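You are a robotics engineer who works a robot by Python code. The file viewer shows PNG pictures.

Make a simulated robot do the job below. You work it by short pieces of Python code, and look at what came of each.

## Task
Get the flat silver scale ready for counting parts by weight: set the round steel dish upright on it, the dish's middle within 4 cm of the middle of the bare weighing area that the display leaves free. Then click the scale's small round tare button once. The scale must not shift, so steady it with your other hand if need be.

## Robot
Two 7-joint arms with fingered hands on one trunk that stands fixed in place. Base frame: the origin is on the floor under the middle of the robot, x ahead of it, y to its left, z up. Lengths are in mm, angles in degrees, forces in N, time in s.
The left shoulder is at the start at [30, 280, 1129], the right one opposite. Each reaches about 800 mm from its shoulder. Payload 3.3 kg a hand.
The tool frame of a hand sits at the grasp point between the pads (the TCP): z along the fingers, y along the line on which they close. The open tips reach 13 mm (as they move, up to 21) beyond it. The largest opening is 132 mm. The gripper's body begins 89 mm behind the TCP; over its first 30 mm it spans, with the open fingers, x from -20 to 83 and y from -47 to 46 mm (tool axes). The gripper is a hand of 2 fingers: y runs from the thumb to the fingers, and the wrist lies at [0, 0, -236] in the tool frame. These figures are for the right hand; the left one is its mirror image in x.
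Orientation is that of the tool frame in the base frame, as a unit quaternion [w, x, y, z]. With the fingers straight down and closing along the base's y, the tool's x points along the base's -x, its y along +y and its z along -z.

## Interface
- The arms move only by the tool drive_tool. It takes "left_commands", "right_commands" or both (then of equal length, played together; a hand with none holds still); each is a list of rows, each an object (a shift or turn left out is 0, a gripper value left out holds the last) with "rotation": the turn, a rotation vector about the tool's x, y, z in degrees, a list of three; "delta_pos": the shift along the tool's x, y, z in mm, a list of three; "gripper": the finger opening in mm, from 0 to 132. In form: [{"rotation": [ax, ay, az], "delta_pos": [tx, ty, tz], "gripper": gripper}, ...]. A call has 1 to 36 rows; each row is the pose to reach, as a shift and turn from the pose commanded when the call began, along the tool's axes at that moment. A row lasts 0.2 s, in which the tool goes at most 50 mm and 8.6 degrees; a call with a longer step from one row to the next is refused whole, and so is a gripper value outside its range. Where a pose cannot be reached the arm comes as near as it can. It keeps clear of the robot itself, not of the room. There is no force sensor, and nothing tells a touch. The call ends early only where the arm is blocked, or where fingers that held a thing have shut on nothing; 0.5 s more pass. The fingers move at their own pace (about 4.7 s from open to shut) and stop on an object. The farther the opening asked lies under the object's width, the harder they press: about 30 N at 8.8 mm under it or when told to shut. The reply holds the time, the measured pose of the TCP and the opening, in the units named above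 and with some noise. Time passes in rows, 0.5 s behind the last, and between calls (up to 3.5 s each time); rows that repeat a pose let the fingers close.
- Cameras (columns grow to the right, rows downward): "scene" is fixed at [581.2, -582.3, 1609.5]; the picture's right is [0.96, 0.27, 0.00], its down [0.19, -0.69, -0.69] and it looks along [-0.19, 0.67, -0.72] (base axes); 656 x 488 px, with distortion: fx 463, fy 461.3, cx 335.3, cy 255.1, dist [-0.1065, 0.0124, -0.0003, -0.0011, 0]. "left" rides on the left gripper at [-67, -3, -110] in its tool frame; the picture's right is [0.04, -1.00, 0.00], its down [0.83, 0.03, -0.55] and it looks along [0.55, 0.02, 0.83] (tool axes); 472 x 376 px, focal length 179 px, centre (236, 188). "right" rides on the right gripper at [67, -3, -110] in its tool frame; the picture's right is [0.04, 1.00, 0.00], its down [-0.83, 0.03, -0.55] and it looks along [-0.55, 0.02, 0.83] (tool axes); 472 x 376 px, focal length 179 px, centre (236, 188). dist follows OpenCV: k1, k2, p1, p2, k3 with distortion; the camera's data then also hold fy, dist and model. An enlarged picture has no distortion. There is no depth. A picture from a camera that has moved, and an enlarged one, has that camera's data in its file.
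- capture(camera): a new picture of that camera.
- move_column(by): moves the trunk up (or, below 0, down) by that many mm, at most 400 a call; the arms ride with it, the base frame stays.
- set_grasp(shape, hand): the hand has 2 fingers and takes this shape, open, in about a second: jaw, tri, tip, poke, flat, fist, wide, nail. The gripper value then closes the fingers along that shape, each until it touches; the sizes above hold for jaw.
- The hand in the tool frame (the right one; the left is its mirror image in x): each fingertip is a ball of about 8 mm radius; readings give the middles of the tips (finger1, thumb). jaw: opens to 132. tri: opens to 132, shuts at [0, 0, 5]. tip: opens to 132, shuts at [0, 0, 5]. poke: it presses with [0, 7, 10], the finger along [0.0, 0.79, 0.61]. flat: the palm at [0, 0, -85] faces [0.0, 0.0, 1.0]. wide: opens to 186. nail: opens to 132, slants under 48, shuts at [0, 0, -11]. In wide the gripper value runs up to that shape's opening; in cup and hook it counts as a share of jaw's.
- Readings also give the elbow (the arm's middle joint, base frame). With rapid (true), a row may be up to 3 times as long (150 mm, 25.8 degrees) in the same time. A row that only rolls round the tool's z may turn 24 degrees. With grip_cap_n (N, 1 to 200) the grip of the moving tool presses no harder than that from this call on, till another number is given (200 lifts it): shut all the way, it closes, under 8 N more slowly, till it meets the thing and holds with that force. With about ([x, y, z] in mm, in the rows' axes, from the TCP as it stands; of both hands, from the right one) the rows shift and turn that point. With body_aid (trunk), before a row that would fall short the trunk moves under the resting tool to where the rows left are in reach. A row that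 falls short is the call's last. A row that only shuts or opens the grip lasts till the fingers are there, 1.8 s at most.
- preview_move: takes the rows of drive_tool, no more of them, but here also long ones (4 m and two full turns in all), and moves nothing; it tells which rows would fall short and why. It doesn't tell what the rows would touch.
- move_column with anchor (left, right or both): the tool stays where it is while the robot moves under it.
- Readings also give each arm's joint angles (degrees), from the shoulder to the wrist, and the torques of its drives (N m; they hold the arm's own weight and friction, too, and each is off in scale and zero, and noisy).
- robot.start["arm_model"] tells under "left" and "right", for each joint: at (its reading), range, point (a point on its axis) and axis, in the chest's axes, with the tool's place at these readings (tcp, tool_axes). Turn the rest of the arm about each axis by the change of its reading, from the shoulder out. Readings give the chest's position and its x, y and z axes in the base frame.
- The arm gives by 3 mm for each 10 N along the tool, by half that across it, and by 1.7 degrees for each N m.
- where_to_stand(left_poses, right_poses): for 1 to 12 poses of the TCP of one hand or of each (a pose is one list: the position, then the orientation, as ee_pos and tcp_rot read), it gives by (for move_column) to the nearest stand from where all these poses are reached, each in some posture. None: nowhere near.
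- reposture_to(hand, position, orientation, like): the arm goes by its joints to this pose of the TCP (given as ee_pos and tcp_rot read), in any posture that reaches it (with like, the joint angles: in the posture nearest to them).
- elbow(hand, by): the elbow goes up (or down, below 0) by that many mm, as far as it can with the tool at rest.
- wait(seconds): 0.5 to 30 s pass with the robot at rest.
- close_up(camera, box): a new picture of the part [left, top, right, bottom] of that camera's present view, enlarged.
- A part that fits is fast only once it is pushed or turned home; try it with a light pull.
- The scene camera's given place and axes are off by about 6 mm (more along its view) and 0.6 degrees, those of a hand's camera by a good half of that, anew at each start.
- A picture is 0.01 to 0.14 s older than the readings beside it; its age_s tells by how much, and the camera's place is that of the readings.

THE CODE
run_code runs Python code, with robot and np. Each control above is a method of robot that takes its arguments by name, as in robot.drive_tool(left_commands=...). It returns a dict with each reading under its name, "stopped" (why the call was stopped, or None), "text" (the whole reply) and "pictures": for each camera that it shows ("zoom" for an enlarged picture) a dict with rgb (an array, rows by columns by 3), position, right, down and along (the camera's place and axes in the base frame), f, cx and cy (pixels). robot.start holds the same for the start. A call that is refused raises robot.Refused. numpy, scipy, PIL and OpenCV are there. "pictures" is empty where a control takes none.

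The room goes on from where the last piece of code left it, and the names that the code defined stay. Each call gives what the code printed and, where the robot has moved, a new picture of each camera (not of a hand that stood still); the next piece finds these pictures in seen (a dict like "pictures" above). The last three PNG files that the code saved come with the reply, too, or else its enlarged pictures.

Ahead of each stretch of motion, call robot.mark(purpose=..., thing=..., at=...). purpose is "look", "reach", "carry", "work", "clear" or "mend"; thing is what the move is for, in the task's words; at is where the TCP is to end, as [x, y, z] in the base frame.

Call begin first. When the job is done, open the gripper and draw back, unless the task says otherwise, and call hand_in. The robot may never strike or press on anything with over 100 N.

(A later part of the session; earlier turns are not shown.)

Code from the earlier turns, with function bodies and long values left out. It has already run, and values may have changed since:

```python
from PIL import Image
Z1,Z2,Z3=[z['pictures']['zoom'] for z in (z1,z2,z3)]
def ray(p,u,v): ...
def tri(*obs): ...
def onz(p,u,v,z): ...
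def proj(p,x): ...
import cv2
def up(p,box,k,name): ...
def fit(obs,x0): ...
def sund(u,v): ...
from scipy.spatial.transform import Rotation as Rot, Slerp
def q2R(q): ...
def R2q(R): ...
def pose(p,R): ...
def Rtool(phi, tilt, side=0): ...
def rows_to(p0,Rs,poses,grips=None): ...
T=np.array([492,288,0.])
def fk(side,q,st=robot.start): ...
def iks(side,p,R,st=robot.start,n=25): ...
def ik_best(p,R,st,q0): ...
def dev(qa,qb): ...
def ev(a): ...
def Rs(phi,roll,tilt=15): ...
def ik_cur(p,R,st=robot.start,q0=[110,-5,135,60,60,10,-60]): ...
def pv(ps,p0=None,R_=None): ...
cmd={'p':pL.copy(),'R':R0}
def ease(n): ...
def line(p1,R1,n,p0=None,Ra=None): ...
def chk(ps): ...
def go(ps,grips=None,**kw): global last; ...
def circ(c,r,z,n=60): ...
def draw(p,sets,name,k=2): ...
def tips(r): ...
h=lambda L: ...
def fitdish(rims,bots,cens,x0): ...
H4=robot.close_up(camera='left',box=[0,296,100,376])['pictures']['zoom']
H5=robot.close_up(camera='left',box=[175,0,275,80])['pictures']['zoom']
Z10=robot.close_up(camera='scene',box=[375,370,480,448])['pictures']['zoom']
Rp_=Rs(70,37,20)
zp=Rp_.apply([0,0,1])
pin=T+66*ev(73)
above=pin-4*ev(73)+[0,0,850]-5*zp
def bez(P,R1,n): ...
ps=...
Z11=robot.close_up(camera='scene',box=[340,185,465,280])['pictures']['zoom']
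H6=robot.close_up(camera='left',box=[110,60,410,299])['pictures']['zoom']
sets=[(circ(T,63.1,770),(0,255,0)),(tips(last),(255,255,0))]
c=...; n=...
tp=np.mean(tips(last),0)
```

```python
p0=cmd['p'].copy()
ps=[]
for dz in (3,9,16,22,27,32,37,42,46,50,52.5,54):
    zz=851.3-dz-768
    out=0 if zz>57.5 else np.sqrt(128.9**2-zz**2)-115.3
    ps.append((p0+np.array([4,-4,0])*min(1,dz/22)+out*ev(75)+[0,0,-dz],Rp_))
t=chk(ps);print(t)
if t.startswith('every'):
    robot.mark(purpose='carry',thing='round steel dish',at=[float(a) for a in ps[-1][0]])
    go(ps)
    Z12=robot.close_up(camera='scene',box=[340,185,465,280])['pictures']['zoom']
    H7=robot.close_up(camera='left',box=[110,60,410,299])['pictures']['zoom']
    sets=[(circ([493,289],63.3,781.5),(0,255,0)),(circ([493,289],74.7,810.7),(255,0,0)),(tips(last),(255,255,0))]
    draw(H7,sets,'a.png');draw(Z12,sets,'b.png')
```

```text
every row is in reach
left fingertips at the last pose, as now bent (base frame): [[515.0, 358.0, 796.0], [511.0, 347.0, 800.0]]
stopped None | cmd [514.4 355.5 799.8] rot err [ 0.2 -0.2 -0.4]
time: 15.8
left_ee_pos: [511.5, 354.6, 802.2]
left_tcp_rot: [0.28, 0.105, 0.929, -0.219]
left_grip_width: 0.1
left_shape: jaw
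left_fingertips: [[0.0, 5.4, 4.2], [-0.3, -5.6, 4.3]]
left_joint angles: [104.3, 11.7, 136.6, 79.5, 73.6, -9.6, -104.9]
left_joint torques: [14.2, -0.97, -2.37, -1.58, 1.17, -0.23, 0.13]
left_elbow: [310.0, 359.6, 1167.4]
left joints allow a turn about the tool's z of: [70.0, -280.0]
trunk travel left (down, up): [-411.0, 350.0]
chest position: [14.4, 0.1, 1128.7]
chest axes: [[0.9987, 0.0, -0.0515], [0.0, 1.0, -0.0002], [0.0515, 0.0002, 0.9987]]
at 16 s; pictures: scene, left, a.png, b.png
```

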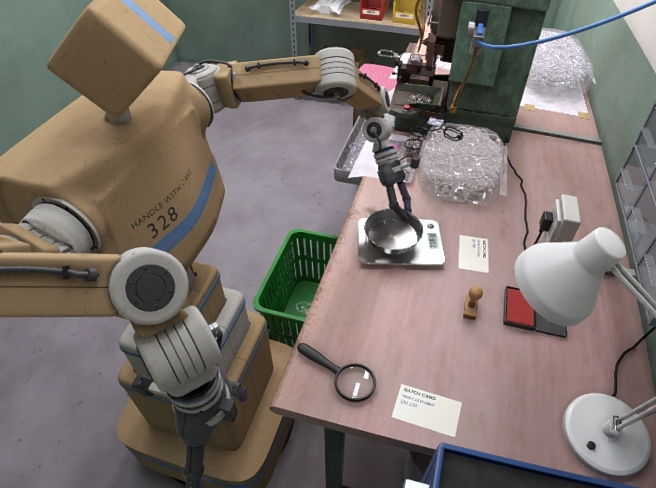

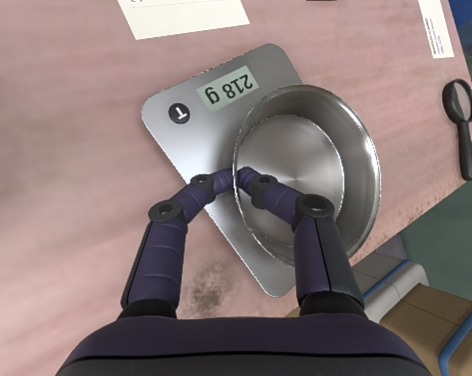

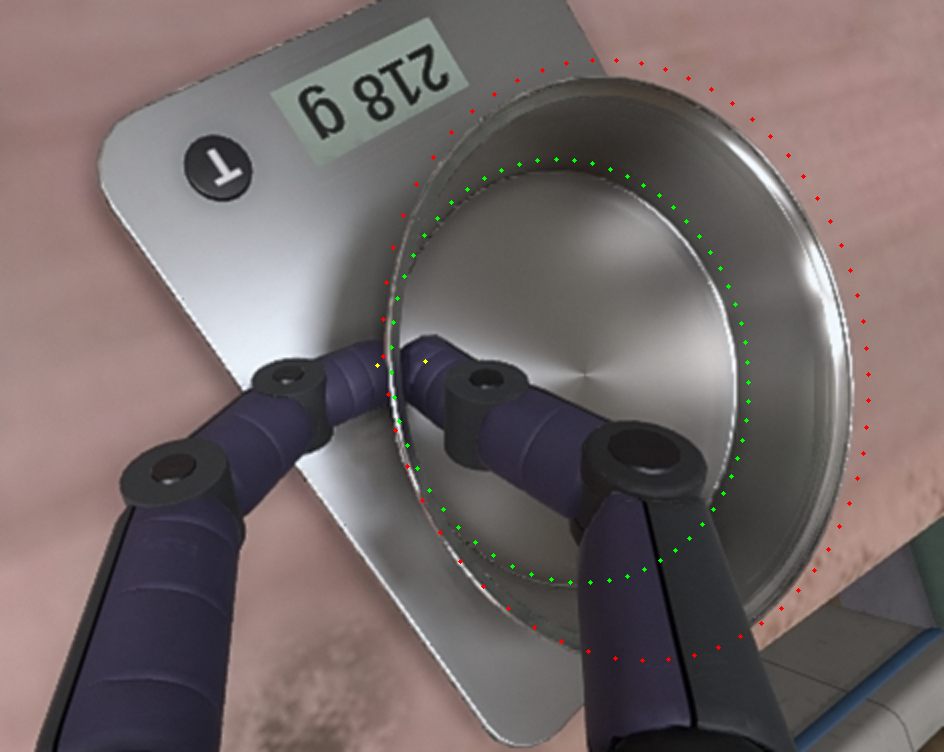

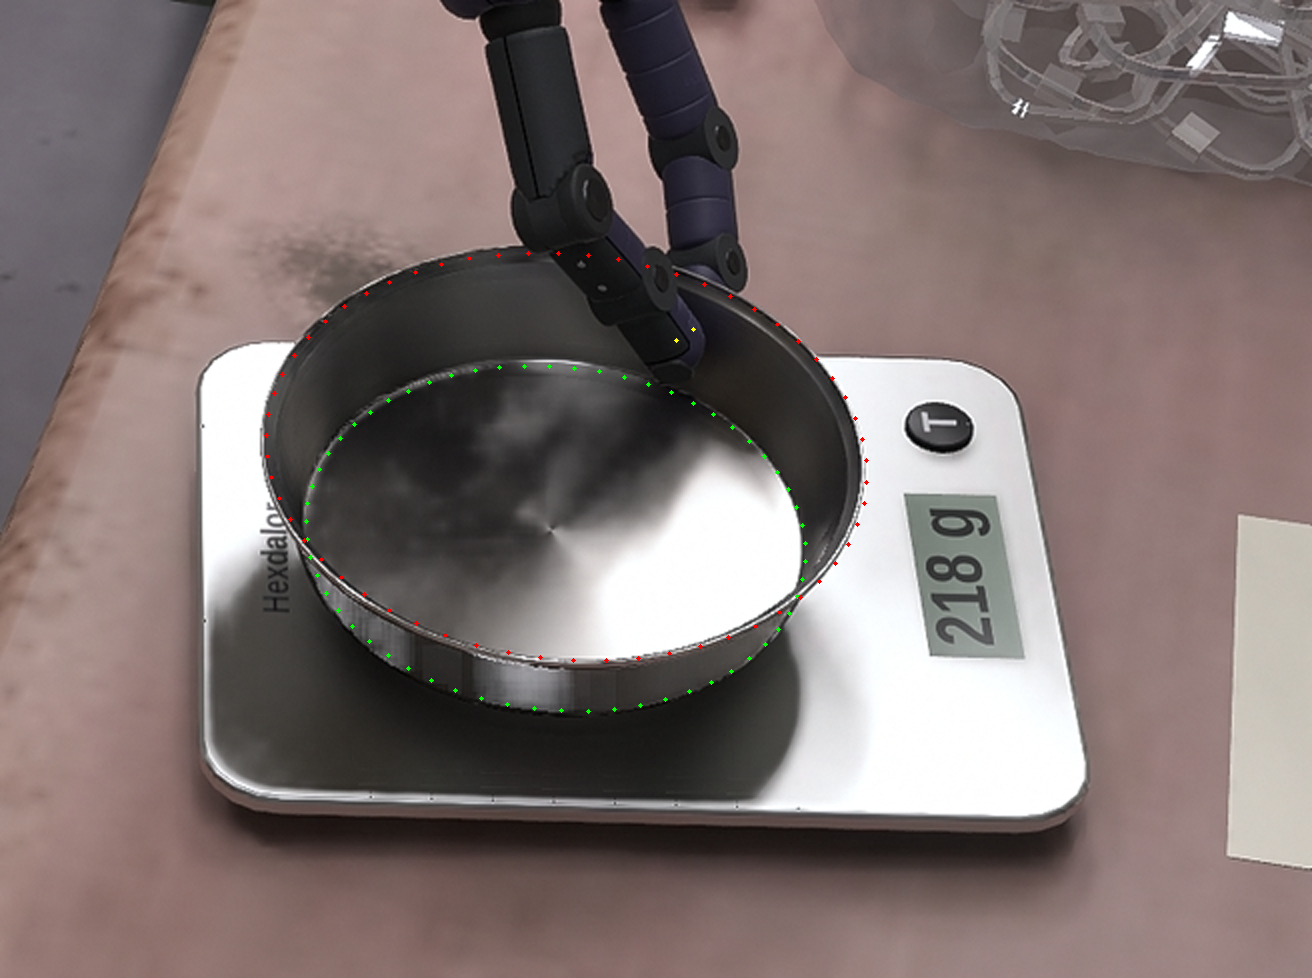

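```python
B=np.array([581.5,369.0,770.3])
p0=cmd['p'].copy();upv=p0-35*zp+[0,0,20]
for ph in (120,135,150):
  for tl,ro in ((25,0),(25,10),(35,0),(35,10),(45,0),(45,10)):
    R=Rs(ph,ro,tl);tc=B+[0,0,8]-R.apply([0,.7,5])
    print(ph,tl,ro,(tc-236*R.apply([0,0,1])).round(),*ik_cur(tc,R),chk([(upv,Rp_),(tc+[0,0,75],R),(tc-[0,0,5],R)]).split('\n')[0][:110])
```

```text
120 25 0 [531. 457. 997.] [ 90.  20. 147.  21.  66.  25. -21.] 14.6 left hand would fall short: row 2, 3 (row 2: joint 3 at its end (1 is at the shoulder); short by 11.0 mm and 5
120 25 10 [495. 434. 994.] [ 98.  10. 139.  48.  59.  10. -33.] 0.0 every row is in reach
120 35 0 [513. 488. 976.] [ 86.  24. 147.  18.  71.  14. -21.] 17.1 left hand would fall short: row 2, 3 (row 2: joint 3 at its end (1 is at the shoulder); short by 13.0 mm and 7
120 35 10 [477. 465. 973.] [ 90.  13. 123.  36.  72. -12. -22.] 0.0 every row is in reach
120 45 0 [497. 516. 949.] [ 81.  28. 147.  15.  74.   3. -22.] 22.3 left hand would fall short: row 2, 3 (row 2: joint 3, 5 at its end (1 is at the shoulder); short by 18.0 mm an
120 45 10 [462. 493. 947.] [ 83.  21. 122.  24.  74. -24. -17.] 0.0 every row is in reach
135 25 0 [510. 441. 997.] [ 92.  16. 143.  29.  63.  20. -11.] 0.0 every row is in reach
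135 25 10 [481. 410. 994.] [104.   4. 143.  64.  47.   5. -28.] 0.0 every row is in reach
135 35 0 [484. 466. 976.] [ 90.  17. 131.  32.  70.  -3. -10.] 0.0 every row is in reach
135 35 10 [456. 435. 973.] [102.   8. 143.  67.  53.  -6. -33.] 0.0 every row is in reach
135 45 0 [461. 489. 949.] [ 85.  20. 129.  30.  73. -17. -13.] 0.0 every row is in reach
135 45 10 [434. 458. 947.] [ 96.  10. 137.  64.  64. -21. -32.] 0.0 every row is in reach
150 25 0 [494. 420. 997.] [102.   7. 143.  56.  51.  11. -11.] 0.0 every row is in reach
150 25 10 [474. 383. 994.] [106.  -3. 143.  73.  38.   0. -14.] 0.0 every row is in reach
150 35 0 [462. 438. 976.] [102.   9. 143.  64.  54.  -3. -19.] 0.0 every row is in reach
150 35 10 [443. 401. 973.] [106.  -1. 143.  79.  42. -15. -19.] 0.0 every row is in reach
150 45 0 [434. 454. 949.] [ 97.  10. 139.  66.  62. -19. -23.] 0.0 every row is in reach
150 45 10 [416. 416. 947.] [102.   3. 143.  81.  49. -28. -25.] 0.0 every row is in reach
at 16 s; pictures: scene
```

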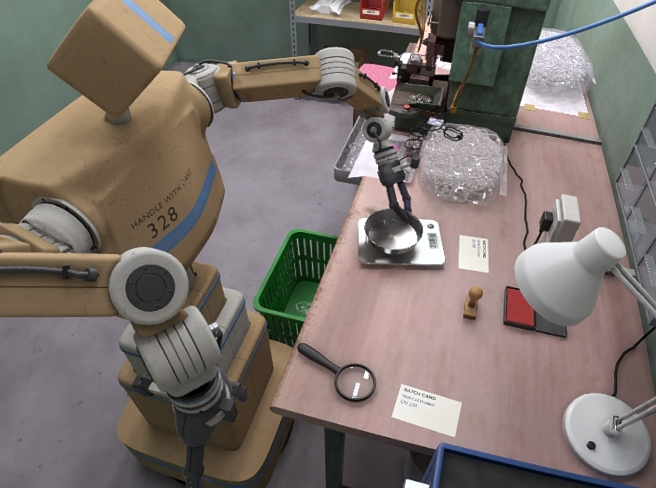

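```python
p1=cmd['p']+[0,0,-2]
ps=[(p1,Rp_),(p1,Rp_)]+line(p1-45*zp+[0,0,12],Rp_,5,p1,Rp_)
t=chk(ps);print(t)
if t.startswith('every'):
    robot.mark(purpose='clear',thing='round steel dish',at=[float(a) for a in ps[-1][0]])
    go(ps,[None,22,28,28,28,28,28])
    Z13=robot.close_up(camera='scene',box=[340,185,465,280])['pictures']['zoom']
    sets=[(circ([492,290],63.3,781.5),(0,255,0)),(circ([492,290],74.7,810.7),(255,0,0)),(tips(last),(255,255,0))]
    draw(Z13,sets,'b.png')
```

```text
every row is in reach
left fingertips at the last pose, as now bent (base frame): [[494.0, 379.0, 840.0], [490.0, 368.0, 844.0]]
stopped None | cmd [493.2 376.3 843.5] rot err [ 0.1  0.1 -0. ]
time: 18.7
left_ee_pos: [490.8, 375.7, 843.7]
left_tcp_rot: [0.278, 0.108, 0.93, -0.217]
left_grip_width: 27.3
left_shape: jaw
left_fingertips: [[0.5, 21.3, 4.7], [-0.4, -23.7, 6.2]]
left_joint angles: [111.9, 13.6, 132.7, 86.9, 76.9, -4.3, -110.2]
left_joint torques: [13.04, -1.18, -3.15, -1.22, 0.72, -0.36, 0.11]
left_elbow: [296.9, 365.2, 1202.5]
left joints allow a turn about the tool's z of: [60.0, -290.0]
trunk travel left (down, up): [-411.0, 350.0]
chest position: [13.4, -0.6, 1130.2]
chest axes: [[0.9987, 0.0, -0.0508], [0.0, 1.0, -0.0001], [0.0508, 0.0001, 0.9987]]
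at 19 s; pictures: scene, left, b.png
```

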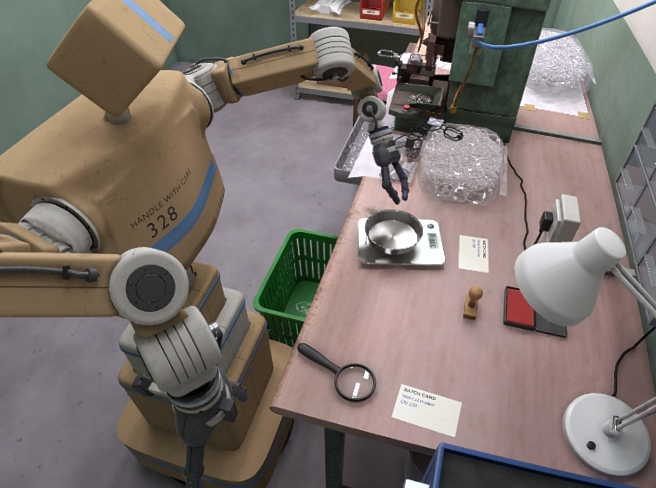

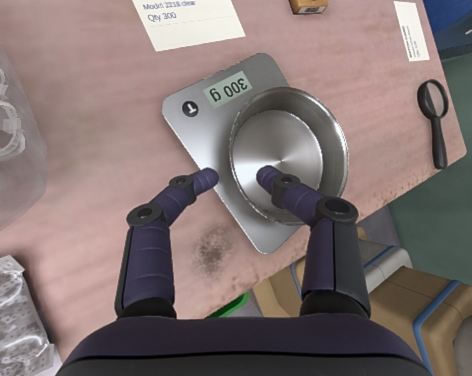

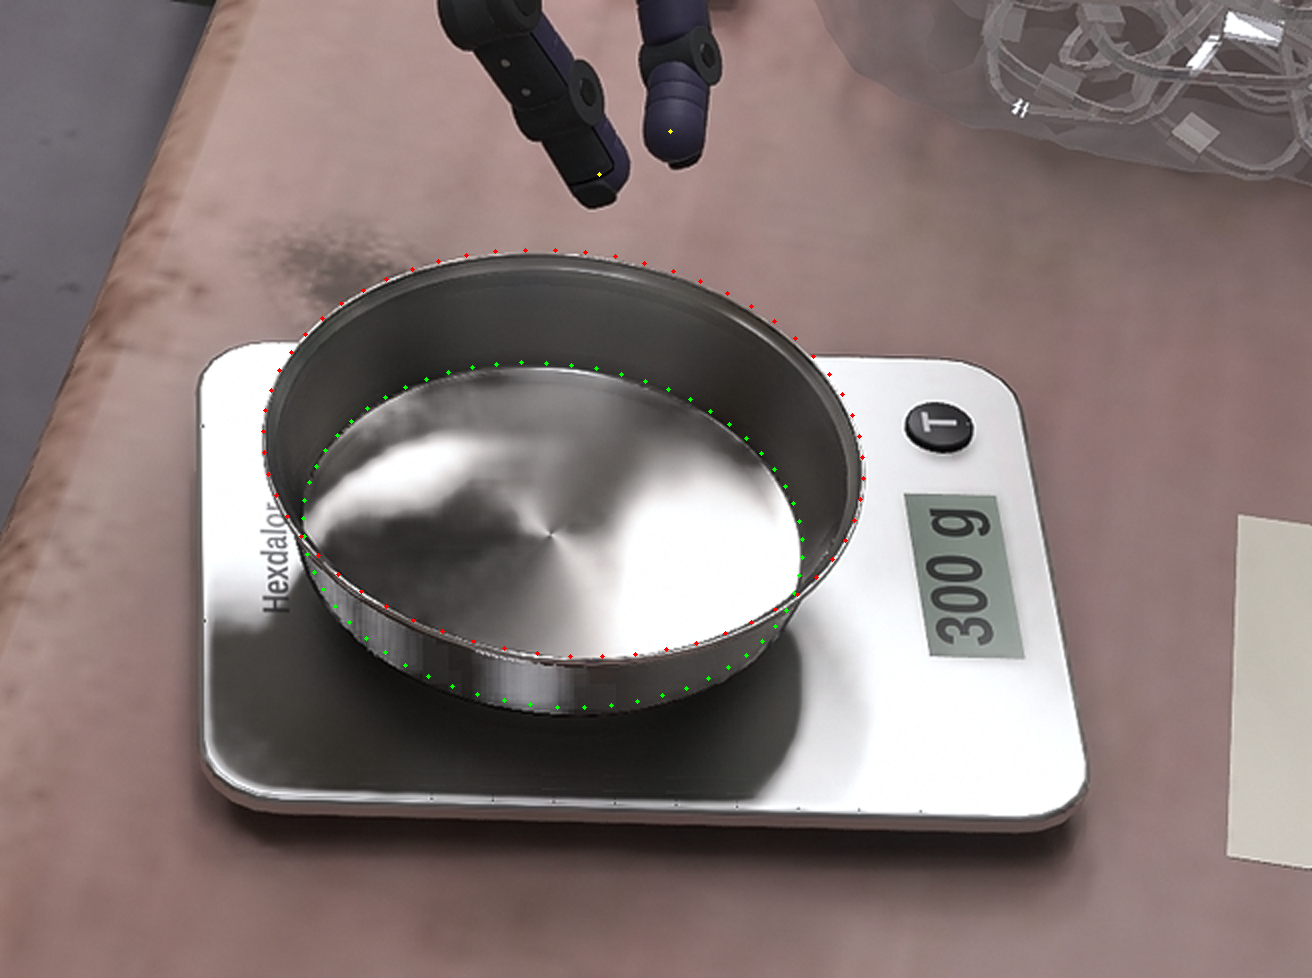

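```python
Rb=Rs(145,3,35);tc=B+[0,0,8]-Rb.apply([0,.7,5])
robot.mark(purpose='reach',thing='tare button',at=[float(a) for a in tc])
last=robot.set_grasp(shape='poke',hand='left');print('\n'.join(l for l in last['text'].split('\n') if not l.startswith('right')))
print(tips(last))
a=robot.close_up(camera='scene',box=[340,135,465,230])
```

```text
time: 20.3
left_ee_pos: [490.7, 375.8, 843.7]
left_tcp_rot: [0.277, 0.108, 0.93, -0.216]
left_grip_width: 0.0
left_shape: poke
left_fingertips: [[0.5, 10.5, -29.6], [0.0, 2.0, 3.1]]
left_joint angles: [111.9, 13.6, 132.6, 87.0, 76.8, -4.3, -110.2]
left_joint torques: [12.84, -1.48, -2.9, -1.47, 0.8, -0.3, 0.08]
left_elbow: [296.9, 365.2, 1202.5]
trunk travel left (down, up): [-411.0, 350.0]
chest position: [13.4, -0.8, 1130.2]
chest axes: [[0.9987, 0.0, -0.0508], [0.0, 1.0, 0.0], [0.0508, 0.0, 0.9987]]
[array([479.78407939, 398.77964766, 862.12385602]), array([492.79374318, 376.13569992, 840.68113514])]
at 20 s; pictures: scene, left, 163_zoom.png
```

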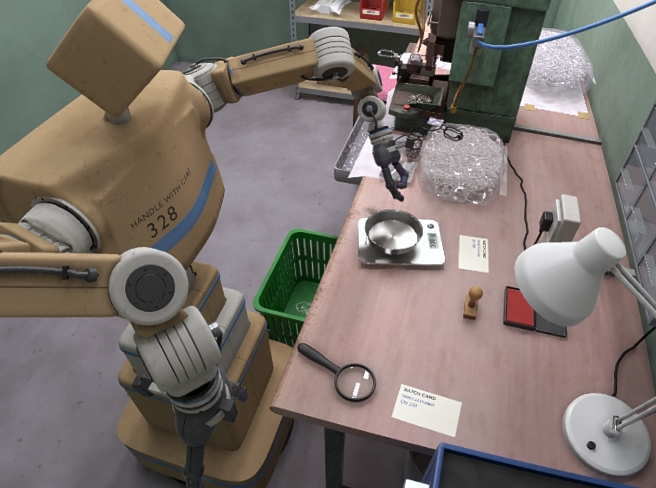

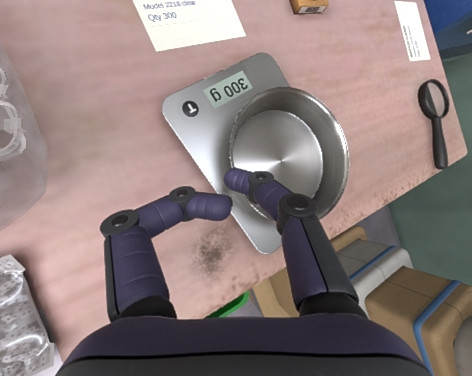

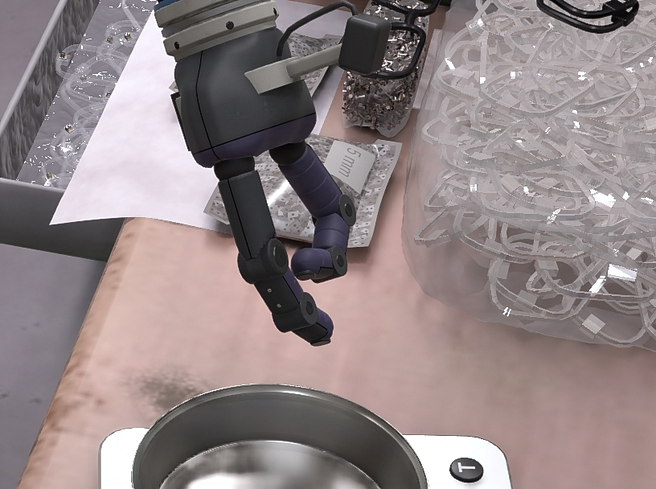

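```python
Lp=seen['left'];Rm=q2R(last['left_tcp_rot']);pm=np.array(last['left_ee_pos'])
Rb=Rs(150,7,20);tipT=np.array([0,1.5,4.0])
for nm,(u,v),xt in [('j2',(182,193),-10),('j1',(120,220),-12),('tj2',(261,176),-10),('tj1',(297,202),-12)]:
    o,d=ray(Lp,u,v);o=Rm.inv().apply(o-pm);d=Rm.inv().apply(d);x=o+d*(xt-o[0])/d[0];x[0]=0
    print(nm,x.round(1),Rb.apply(x-tipT).round(1))
tc=B+[0,0,8]-Rb.apply(tipT)+[2.3,0.5,0]
hov=tc+[0,0,20]
ps=bez([cmd['p']+[35,8,12],hov+[0,5,55],hov],Rb,14)
print([round(np.degrees((a[1].inv()*b[1]).magnitude()),1) for a,b in zip(ps,ps[1:])])
t=chk(ps+[(tc-[0,0,8],Rb)]);print(t,ik_cur(tc,Rb))
print([round(min(np.linalg.norm(p+R.apply(k)-x) for k in ([0,2,4],[0,-22,-13],[0,-35,-45],[0,35,-25],[0,57,-56]) for x in circ([492,290],75,810))) for p,R in ps])
```

```text
j2 [  0.   29.4 -27.5] [-33.9  15.1  19.8]
j1 [  0.   51.4 -50.5] [-60.   27.   33.8]
tj2 [  0.  -16.9 -11.1] [ 9.6 -7.7 20.4]
tj1 [  0.  -30.9 -41. ] [ 10.4 -12.3  53.1]
[np.float64(2.7), np.float64(4.4), np.float64(5.9), np.float64(7.0), np.float64(7.9), np.float64(8.3), np.float64(8.3), np.float64(7.9), np.float64(7.0), np.float64(5.9), np.float64(4.4), np.float64(2.7), np.float64(0.9)]
every row is in reach
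left fingertips at the last pose, as now bent (base frame): [[561.0, 375.0, 800.0], [580.0, 369.0, 772.0]] (array([104.,  -0., 143.,  62.,  41.,  12., -10.]), 0.0)
[33, 34, 36, 39, 42, 45, 47, 48, 48, 47, 46, 41, 37, 36]
at 20 s; pictures: scene
```

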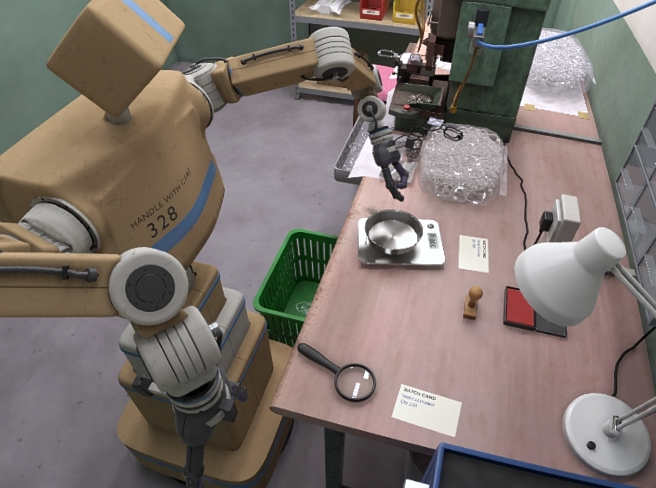

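```python
robot.mark(purpose='reach',thing='tare button',at=[float(a) for a in tc])
go(ps)
print(tips(last))
Z14=robot.close_up(camera='scene',box=[385,185,465,250])['pictures']['zoom']
H8=robot.close_up(camera='left',box=[176,110,296,206])['pictures']['zoom']
tt=tips(last)[1]
sets=[(circ(B,8.5,B[2],16),(0,255,0)),([tt],(255,255,0)),([[tt[0],tt[1],B[2]]],(255,0,0))]
draw(H8,sets,'a.png');draw(Z14,sets,'b.png')
```

```text
stopped None | cmd [583.6 369.1 802.5] rot err [-0.2  0.1 -0.1]
time: 23.5
left_ee_pos: [581.3, 366.4, 803.3]
left_tcp_rot: [0.137, -0.502, 0.846, -0.119]
left_grip_width: 0.0
left_shape: poke
left_fingertips: [[0.4, 11.0, -32.9], [-0.3, -0.2, 4.5]]
left_joint angles: [102.8, -6.1, 126.9, 63.0, 54.4, 4.5, -0.4]
left_joint torques: [15.6, -0.25, -3.8, -1.39, -0.23, -0.34, 0.09]
left_elbow: [322.2, 271.8, 1164.8]
left joints allow a turn about the tool's z of: [360.0, -180.0]
trunk travel left (down, up): [-411.0, 350.0]
chest position: [15.1, -1.7, 1129.7]
chest axes: [[0.9987, 0.0, -0.0512], [0.0, 1.0, 0.0005], [0.0512, -0.0005, 0.9987]]
[array([560.5881511 , 373.29326338, 830.26427702]), array([583.18062439, 366.28390846, 799.19758917])]
at 23 s; pictures: scene, left, a.png, b.png
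```

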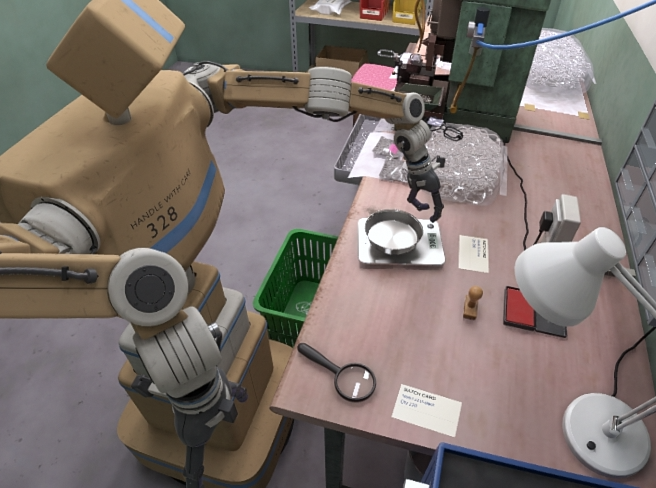

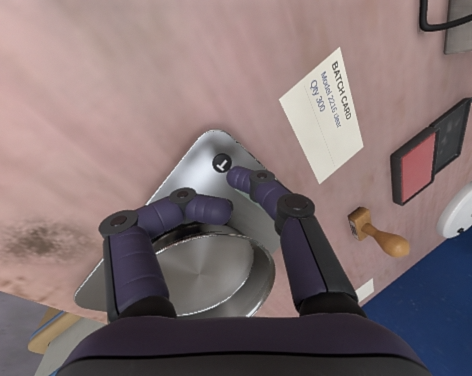

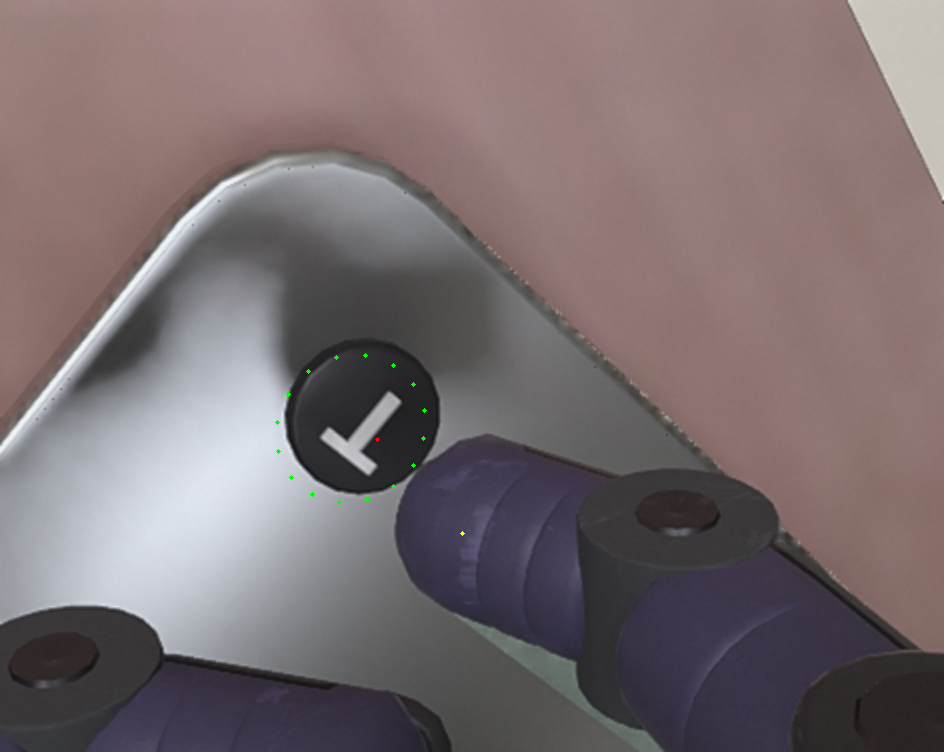

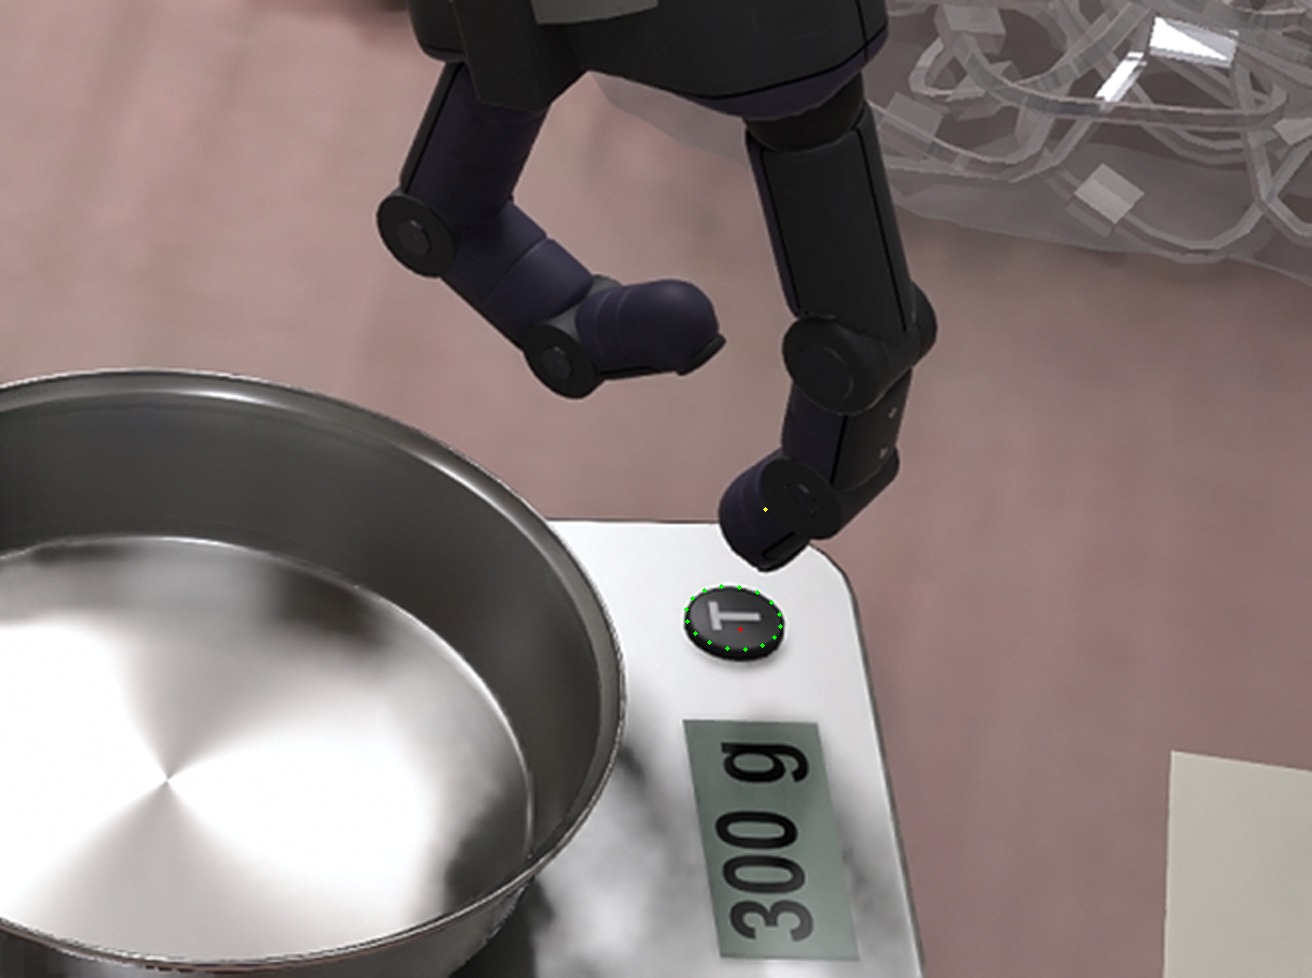

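```python
b,_=tri((Z14,734/2,617/2),(H8,367/2,426/2));print('button T centre',b,_)
print('T end',tri((Z14,760/2,617/2),(H8,395/2,395/2)),'T cross',tri((Z14,715/2,615/2),(H8,348/2,452/2)))
tp,_=tri((Z14,766/2,514/2),(H8,472/2,521/2));print('tip',tp,_)
print(onz(H8,363/2,417/2,b[2]),onz(Z14,734/2,620/2,b[2]))
```

```text
button T centre [582.4 368.6 771. ] [0.7, 0.7]
T end (array([586.9, 369.6, 771.2]), [0.7, 0.7]) T cross (array([579. , 367.7, 771.4]), [0.7, 0.7])
tip [584.1 366.1 798.3] [0.5, 0.5]
[583.31794235 369.74207831 771.        ] [581.71549944 367.66572669 771.        ]
at 23 s; pictures: none, as the robot has not moved
```

```python
ph0=cmd['p']+[-1.7,2.7,0]
ps=[(ph0+[0.6,-0.9,-5],Rb)]+[(ph0-[0,0,d],Rb) for d in (11,15.5,18.5,20.5,22)]
robot.mark(purpose='work',thing='tare button',at=[float(a) for a in ps[-1][0]])
go(ps);print(tips(last))
Z15=robot.close_up(camera='scene',box=[385,185,465,250])['pictures']['zoom']
H9=robot.close_up(camera='left',box=[176,110,296,206])['pictures']['zoom']
```

```text
stopped None | cmd [581.9 371.8 780.5] rot err [-0.   0.1  0.1]
time: 25.0
left_ee_pos: [580.4, 370.4, 783.4]
left_tcp_rot: [0.138, -0.5, 0.846, -0.12]
left_grip_width: 0.0
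left_shape: poke
left_fingertips: [[0.4, 11.0, -32.9], [-0.3, -0.2, 4.5]]
left_joint angles: [100.1, -5.2, 127.3, 61.5, 53.0, 3.1, -0.5]
left_joint torques: [13.7, 1.1, -3.47, -1.38, -0.38, 0.06, 0.13]
left_elbow: [321.7, 278.4, 1149.7]
left joints allow a turn about the tool's z of: [360.0, -180.0]
trunk travel left (down, up): [-411.0, 350.0]
chest position: [14.7, -2.0, 1129.8]
chest axes: [[0.9987, 0.0, -0.0509], [0.0, 1.0, 0.0008], [0.0509, -0.0008, 0.9987]]
[array([559.626423 , 377.3679811, 810.2975043]), array([582.2932199 , 370.27688058, 779.30359182])]
at 25 s; pictures: scene, left, 172_zoom.png, 173_zoom.png
```

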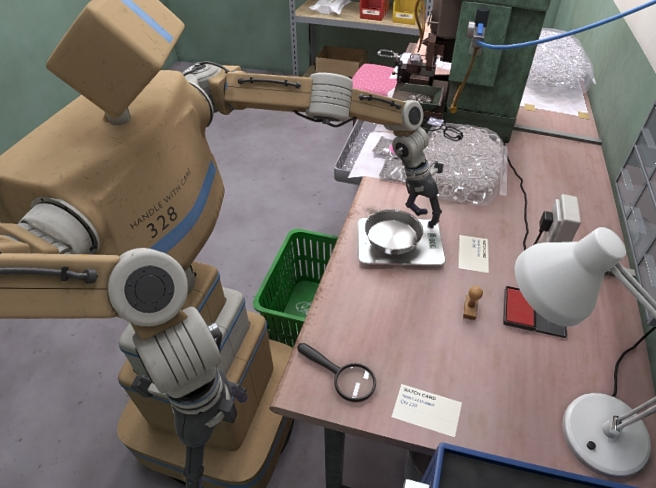

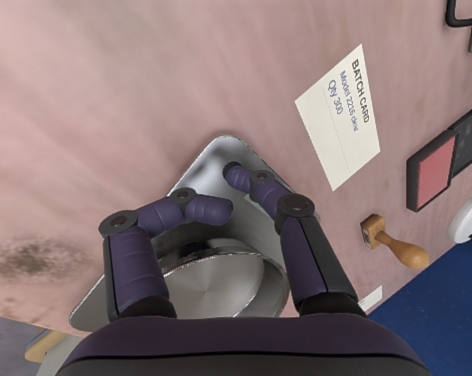

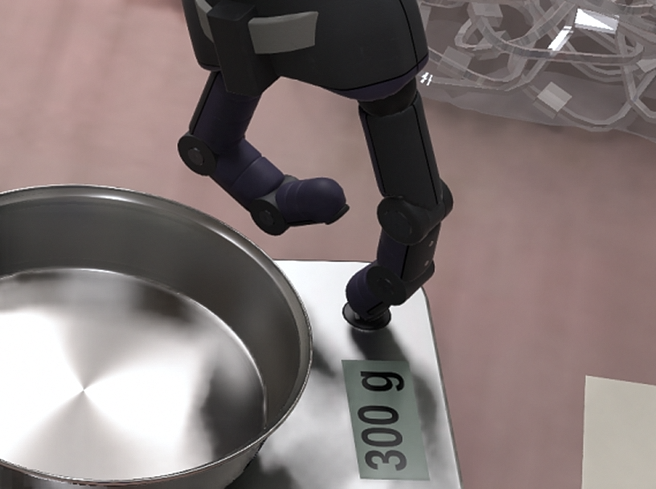

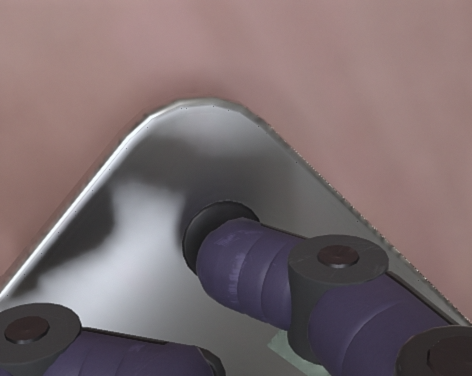

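```python
def crop(p,x,w,k):
    u,v=proj(p,x).astype(int);return cv2.resize(np.ascontiguousarray(p['rgb'][v-w:v+w,u-w:u+w]),None,fx=k,fy=k,interpolation=cv2.INTER_CUBIC)
gam=lambda a:(255*(a/255.)**0.55).astype(np.uint8)
Image.fromarray(gam(np.vstack([np.hstack([crop(Z14,b,45,6),crop(Z15,b,45,6)]),np.hstack([crop(H8,b,90,3),crop(H9,b,90,3)])]))).save('c.png')
```

```text
at 25 s; pictures: c.png
```

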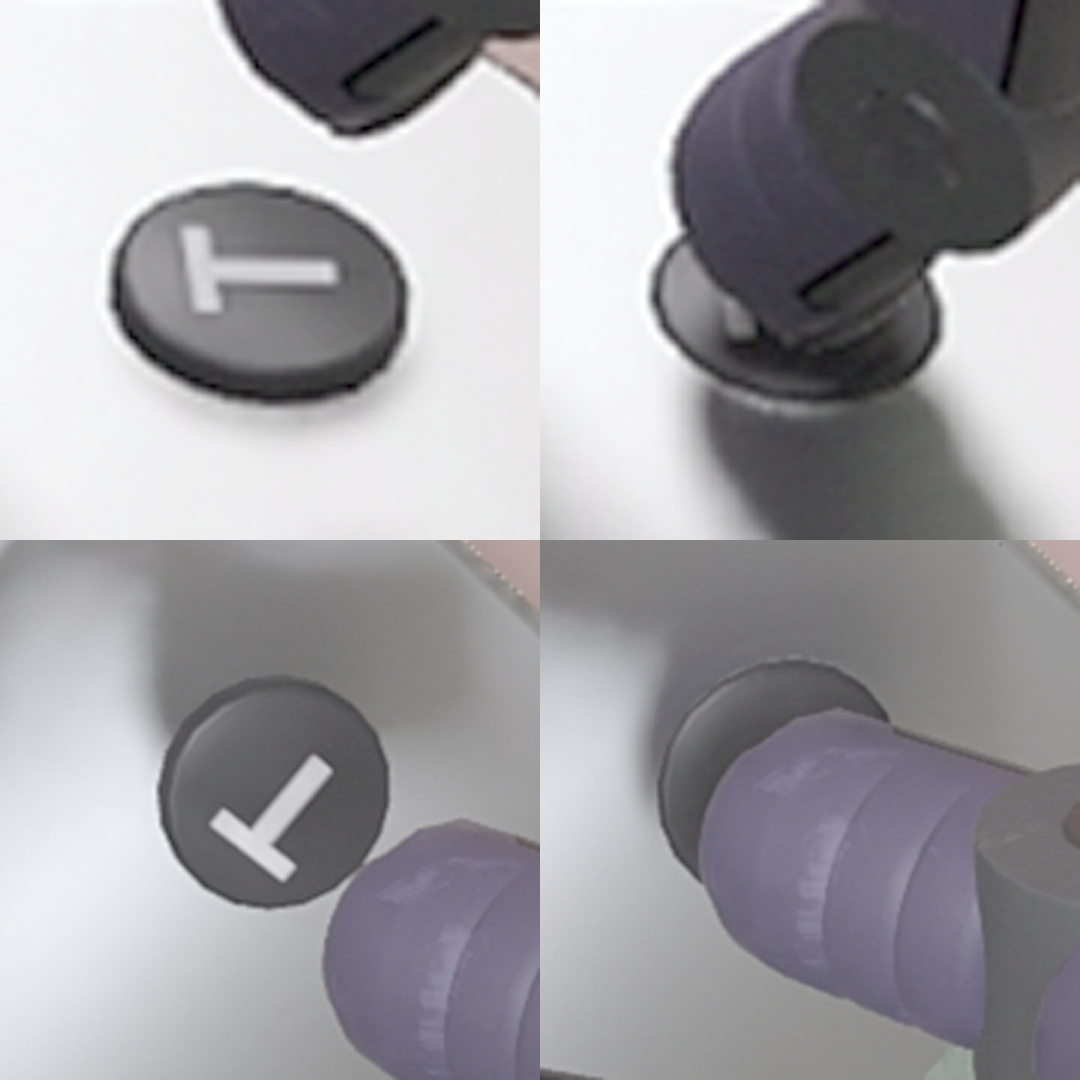

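```python
p1=cmd['p'].copy()
ps=[(p1+[0,0,d],Rb) for d in (4,13,28,42,50)]
robot.mark(purpose='clear',thing='tare button',at=[float(a) for a in ps[-1][0]])
go(ps)
Z16=robot.close_up(camera='scene',box=[345,195,465,285])['pictures']['zoom']
```

```text
stopped None | cmd [581.9 371.8 830.5] rot err [-0.1  0.   0.1]
time: 27.2
left_ee_pos: [578.4, 370.8, 831.1]
left_tcp_rot: [0.138, -0.5, 0.847, -0.119]
left_grip_width: 0.0
left_shape: poke
left_fingertips: [[0.4, 11.0, -32.9], [-0.3, -0.2, 4.5]]
left_joint angles: [106.2, -6.8, 124.6, 65.4, 57.7, 5.3, -1.0]
left_joint torques: [15.44, 0.31, -3.9, -1.63, -0.03, -0.17, 0.09]
left_elbow: [313.2, 268.8, 1184.7]
left joints allow a turn about the tool's z of: [200.0, -180.0]
trunk travel left (down, up): [-411.0, 350.0]
chest position: [15.0, -1.7, 1129.7]
chest axes: [[0.9987, 0.0, -0.0512], [0.0, 1.0, 0.0006], [0.0512, -0.0006, 0.9987]]
at 27 s; pictures: scene, left, 176_zoom.png
```

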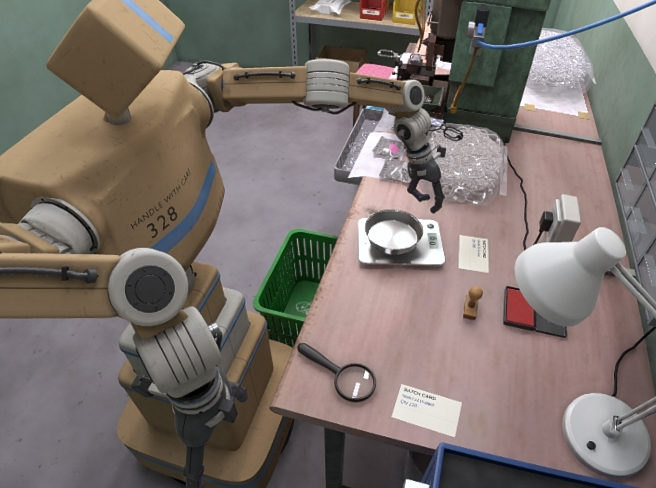

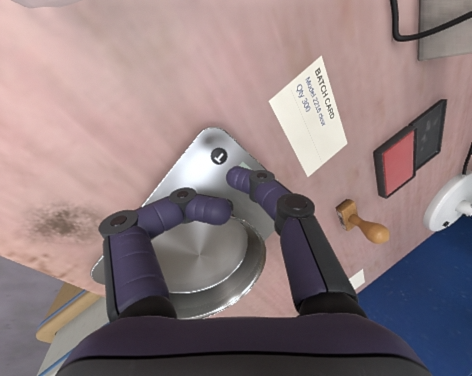

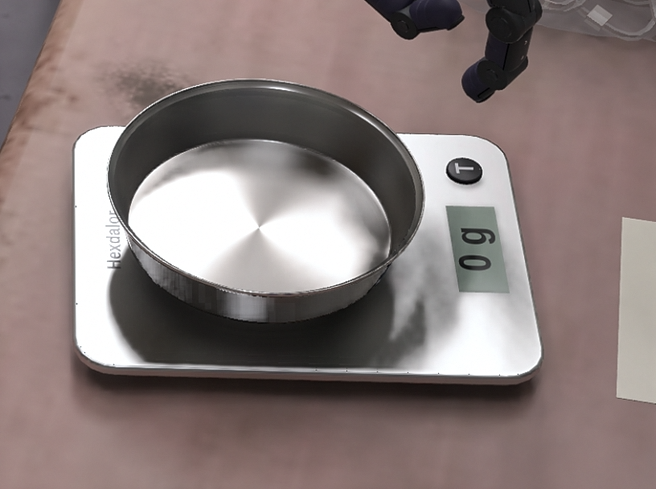

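```python
ps=line(cmd['p']+[-70,25,120],Rb,7)
t=chk(ps);print(t)
if t.startswith('every'):
    robot.mark(purpose='clear',thing='flat silver scale',at=[float(a) for a in ps[-1][0]])
    go(ps)
    last=robot.set_grasp(shape='jaw',hand='left');print(last['left_grip_width'],tips(last))
Z17=robot.close_up(camera='scene',box=[345,195,465,285])['pictures']['zoom']
mid=(onz(Z1,74,124,768)+onz(Z1,76,366,768)+onz(Z1,446,206,768)+onz(Z1,459,291,768))/4
dc=onz(Z17,259,229,781);print(mid.round(1),dc.round(1),np.linalg.norm((mid-dc)[:2]).round(1))
for (x0,y0,x1,y1) in ((440,150,490,192),(66,335,110,385),(505,345,550,392),(66,118,105,160)):
    m=cv2.matchTemplate(np.ascontiguousarray(Z17['rgb'][y0-8:y1+8,x0-8:x1+8]),np.ascontiguousarray(Z1['rgb'][y0:y1,x0:x1]),cv2.TM_CCOEFF_NORMED)
    print('shift px',np.array(cv2.minMaxLoc(m)[3])-8)
```

```text
every row is in reach
left fingertips at the last pose, as now bent (base frame): [[489.0, 403.0, 979.0], [511.0, 396.0, 947.0]]
stopped None | cmd [511.9 396.8 950.5] rot err [-0.1  0.1 -0.2]
time: 29.1
left_ee_pos: [508.5, 396.3, 952.4]
left_tcp_rot: [0.137, -0.502, 0.845, -0.12]
left_grip_width: 0.0
left_shape: poke
left_fingertips: [[0.4, 11.0, -32.9], [-0.3, -0.2, 4.5]]
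left_joint angles: [125.3, -10.7, 116.5, 89.1, 69.5, 11.0, -15.5]
left_joint torques: [13.56, -1.1, -4.76, -1.97, 0.08, -0.35, 0.03]
left_elbow: [279.9, 251.4, 1272.6]
left joints allow a turn about the tool's z of: [160.0, -200.0]
trunk travel left (down, up): [-411.0, 350.0]
chest position: [13.9, -0.3, 1129.2]
chest axes: [[0.9987, 0.0, -0.0513], [0.0, 1.0, 0.0005], [0.0513, -0.0005, 0.9987]]
123.7 [array([452.13410242, 429.75653454, 922.94147504]), array([569.08561816, 362.1026895 , 972.17388528])]
[494.8 291.8 768. ] [492.3 287.5 781. ] 4.9
shift px [0 0]
shift px [0 0]
shift px [0 0]
shift px [0 0]
at 30 s; pictures: scene, left, 181_zoom.png
```

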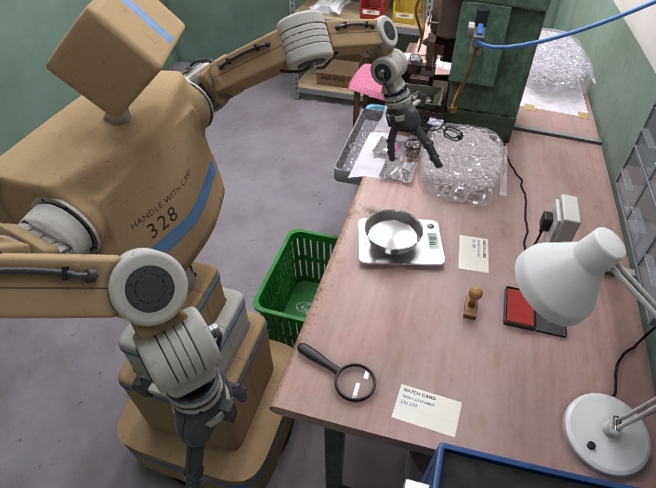

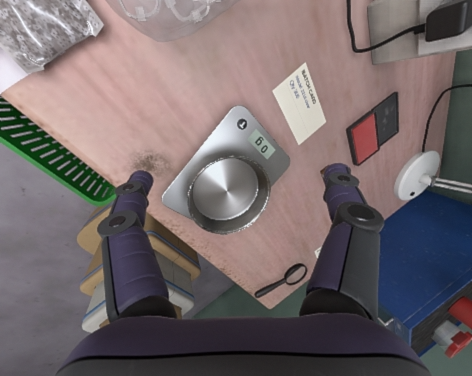

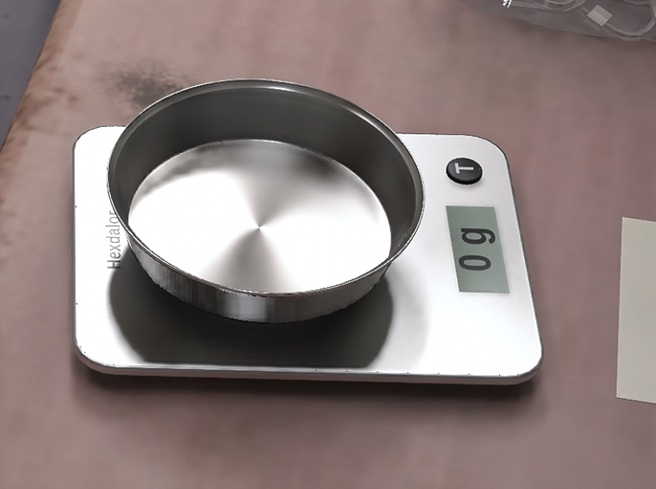

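Request:
hand_in()

```text
Handed in.
```

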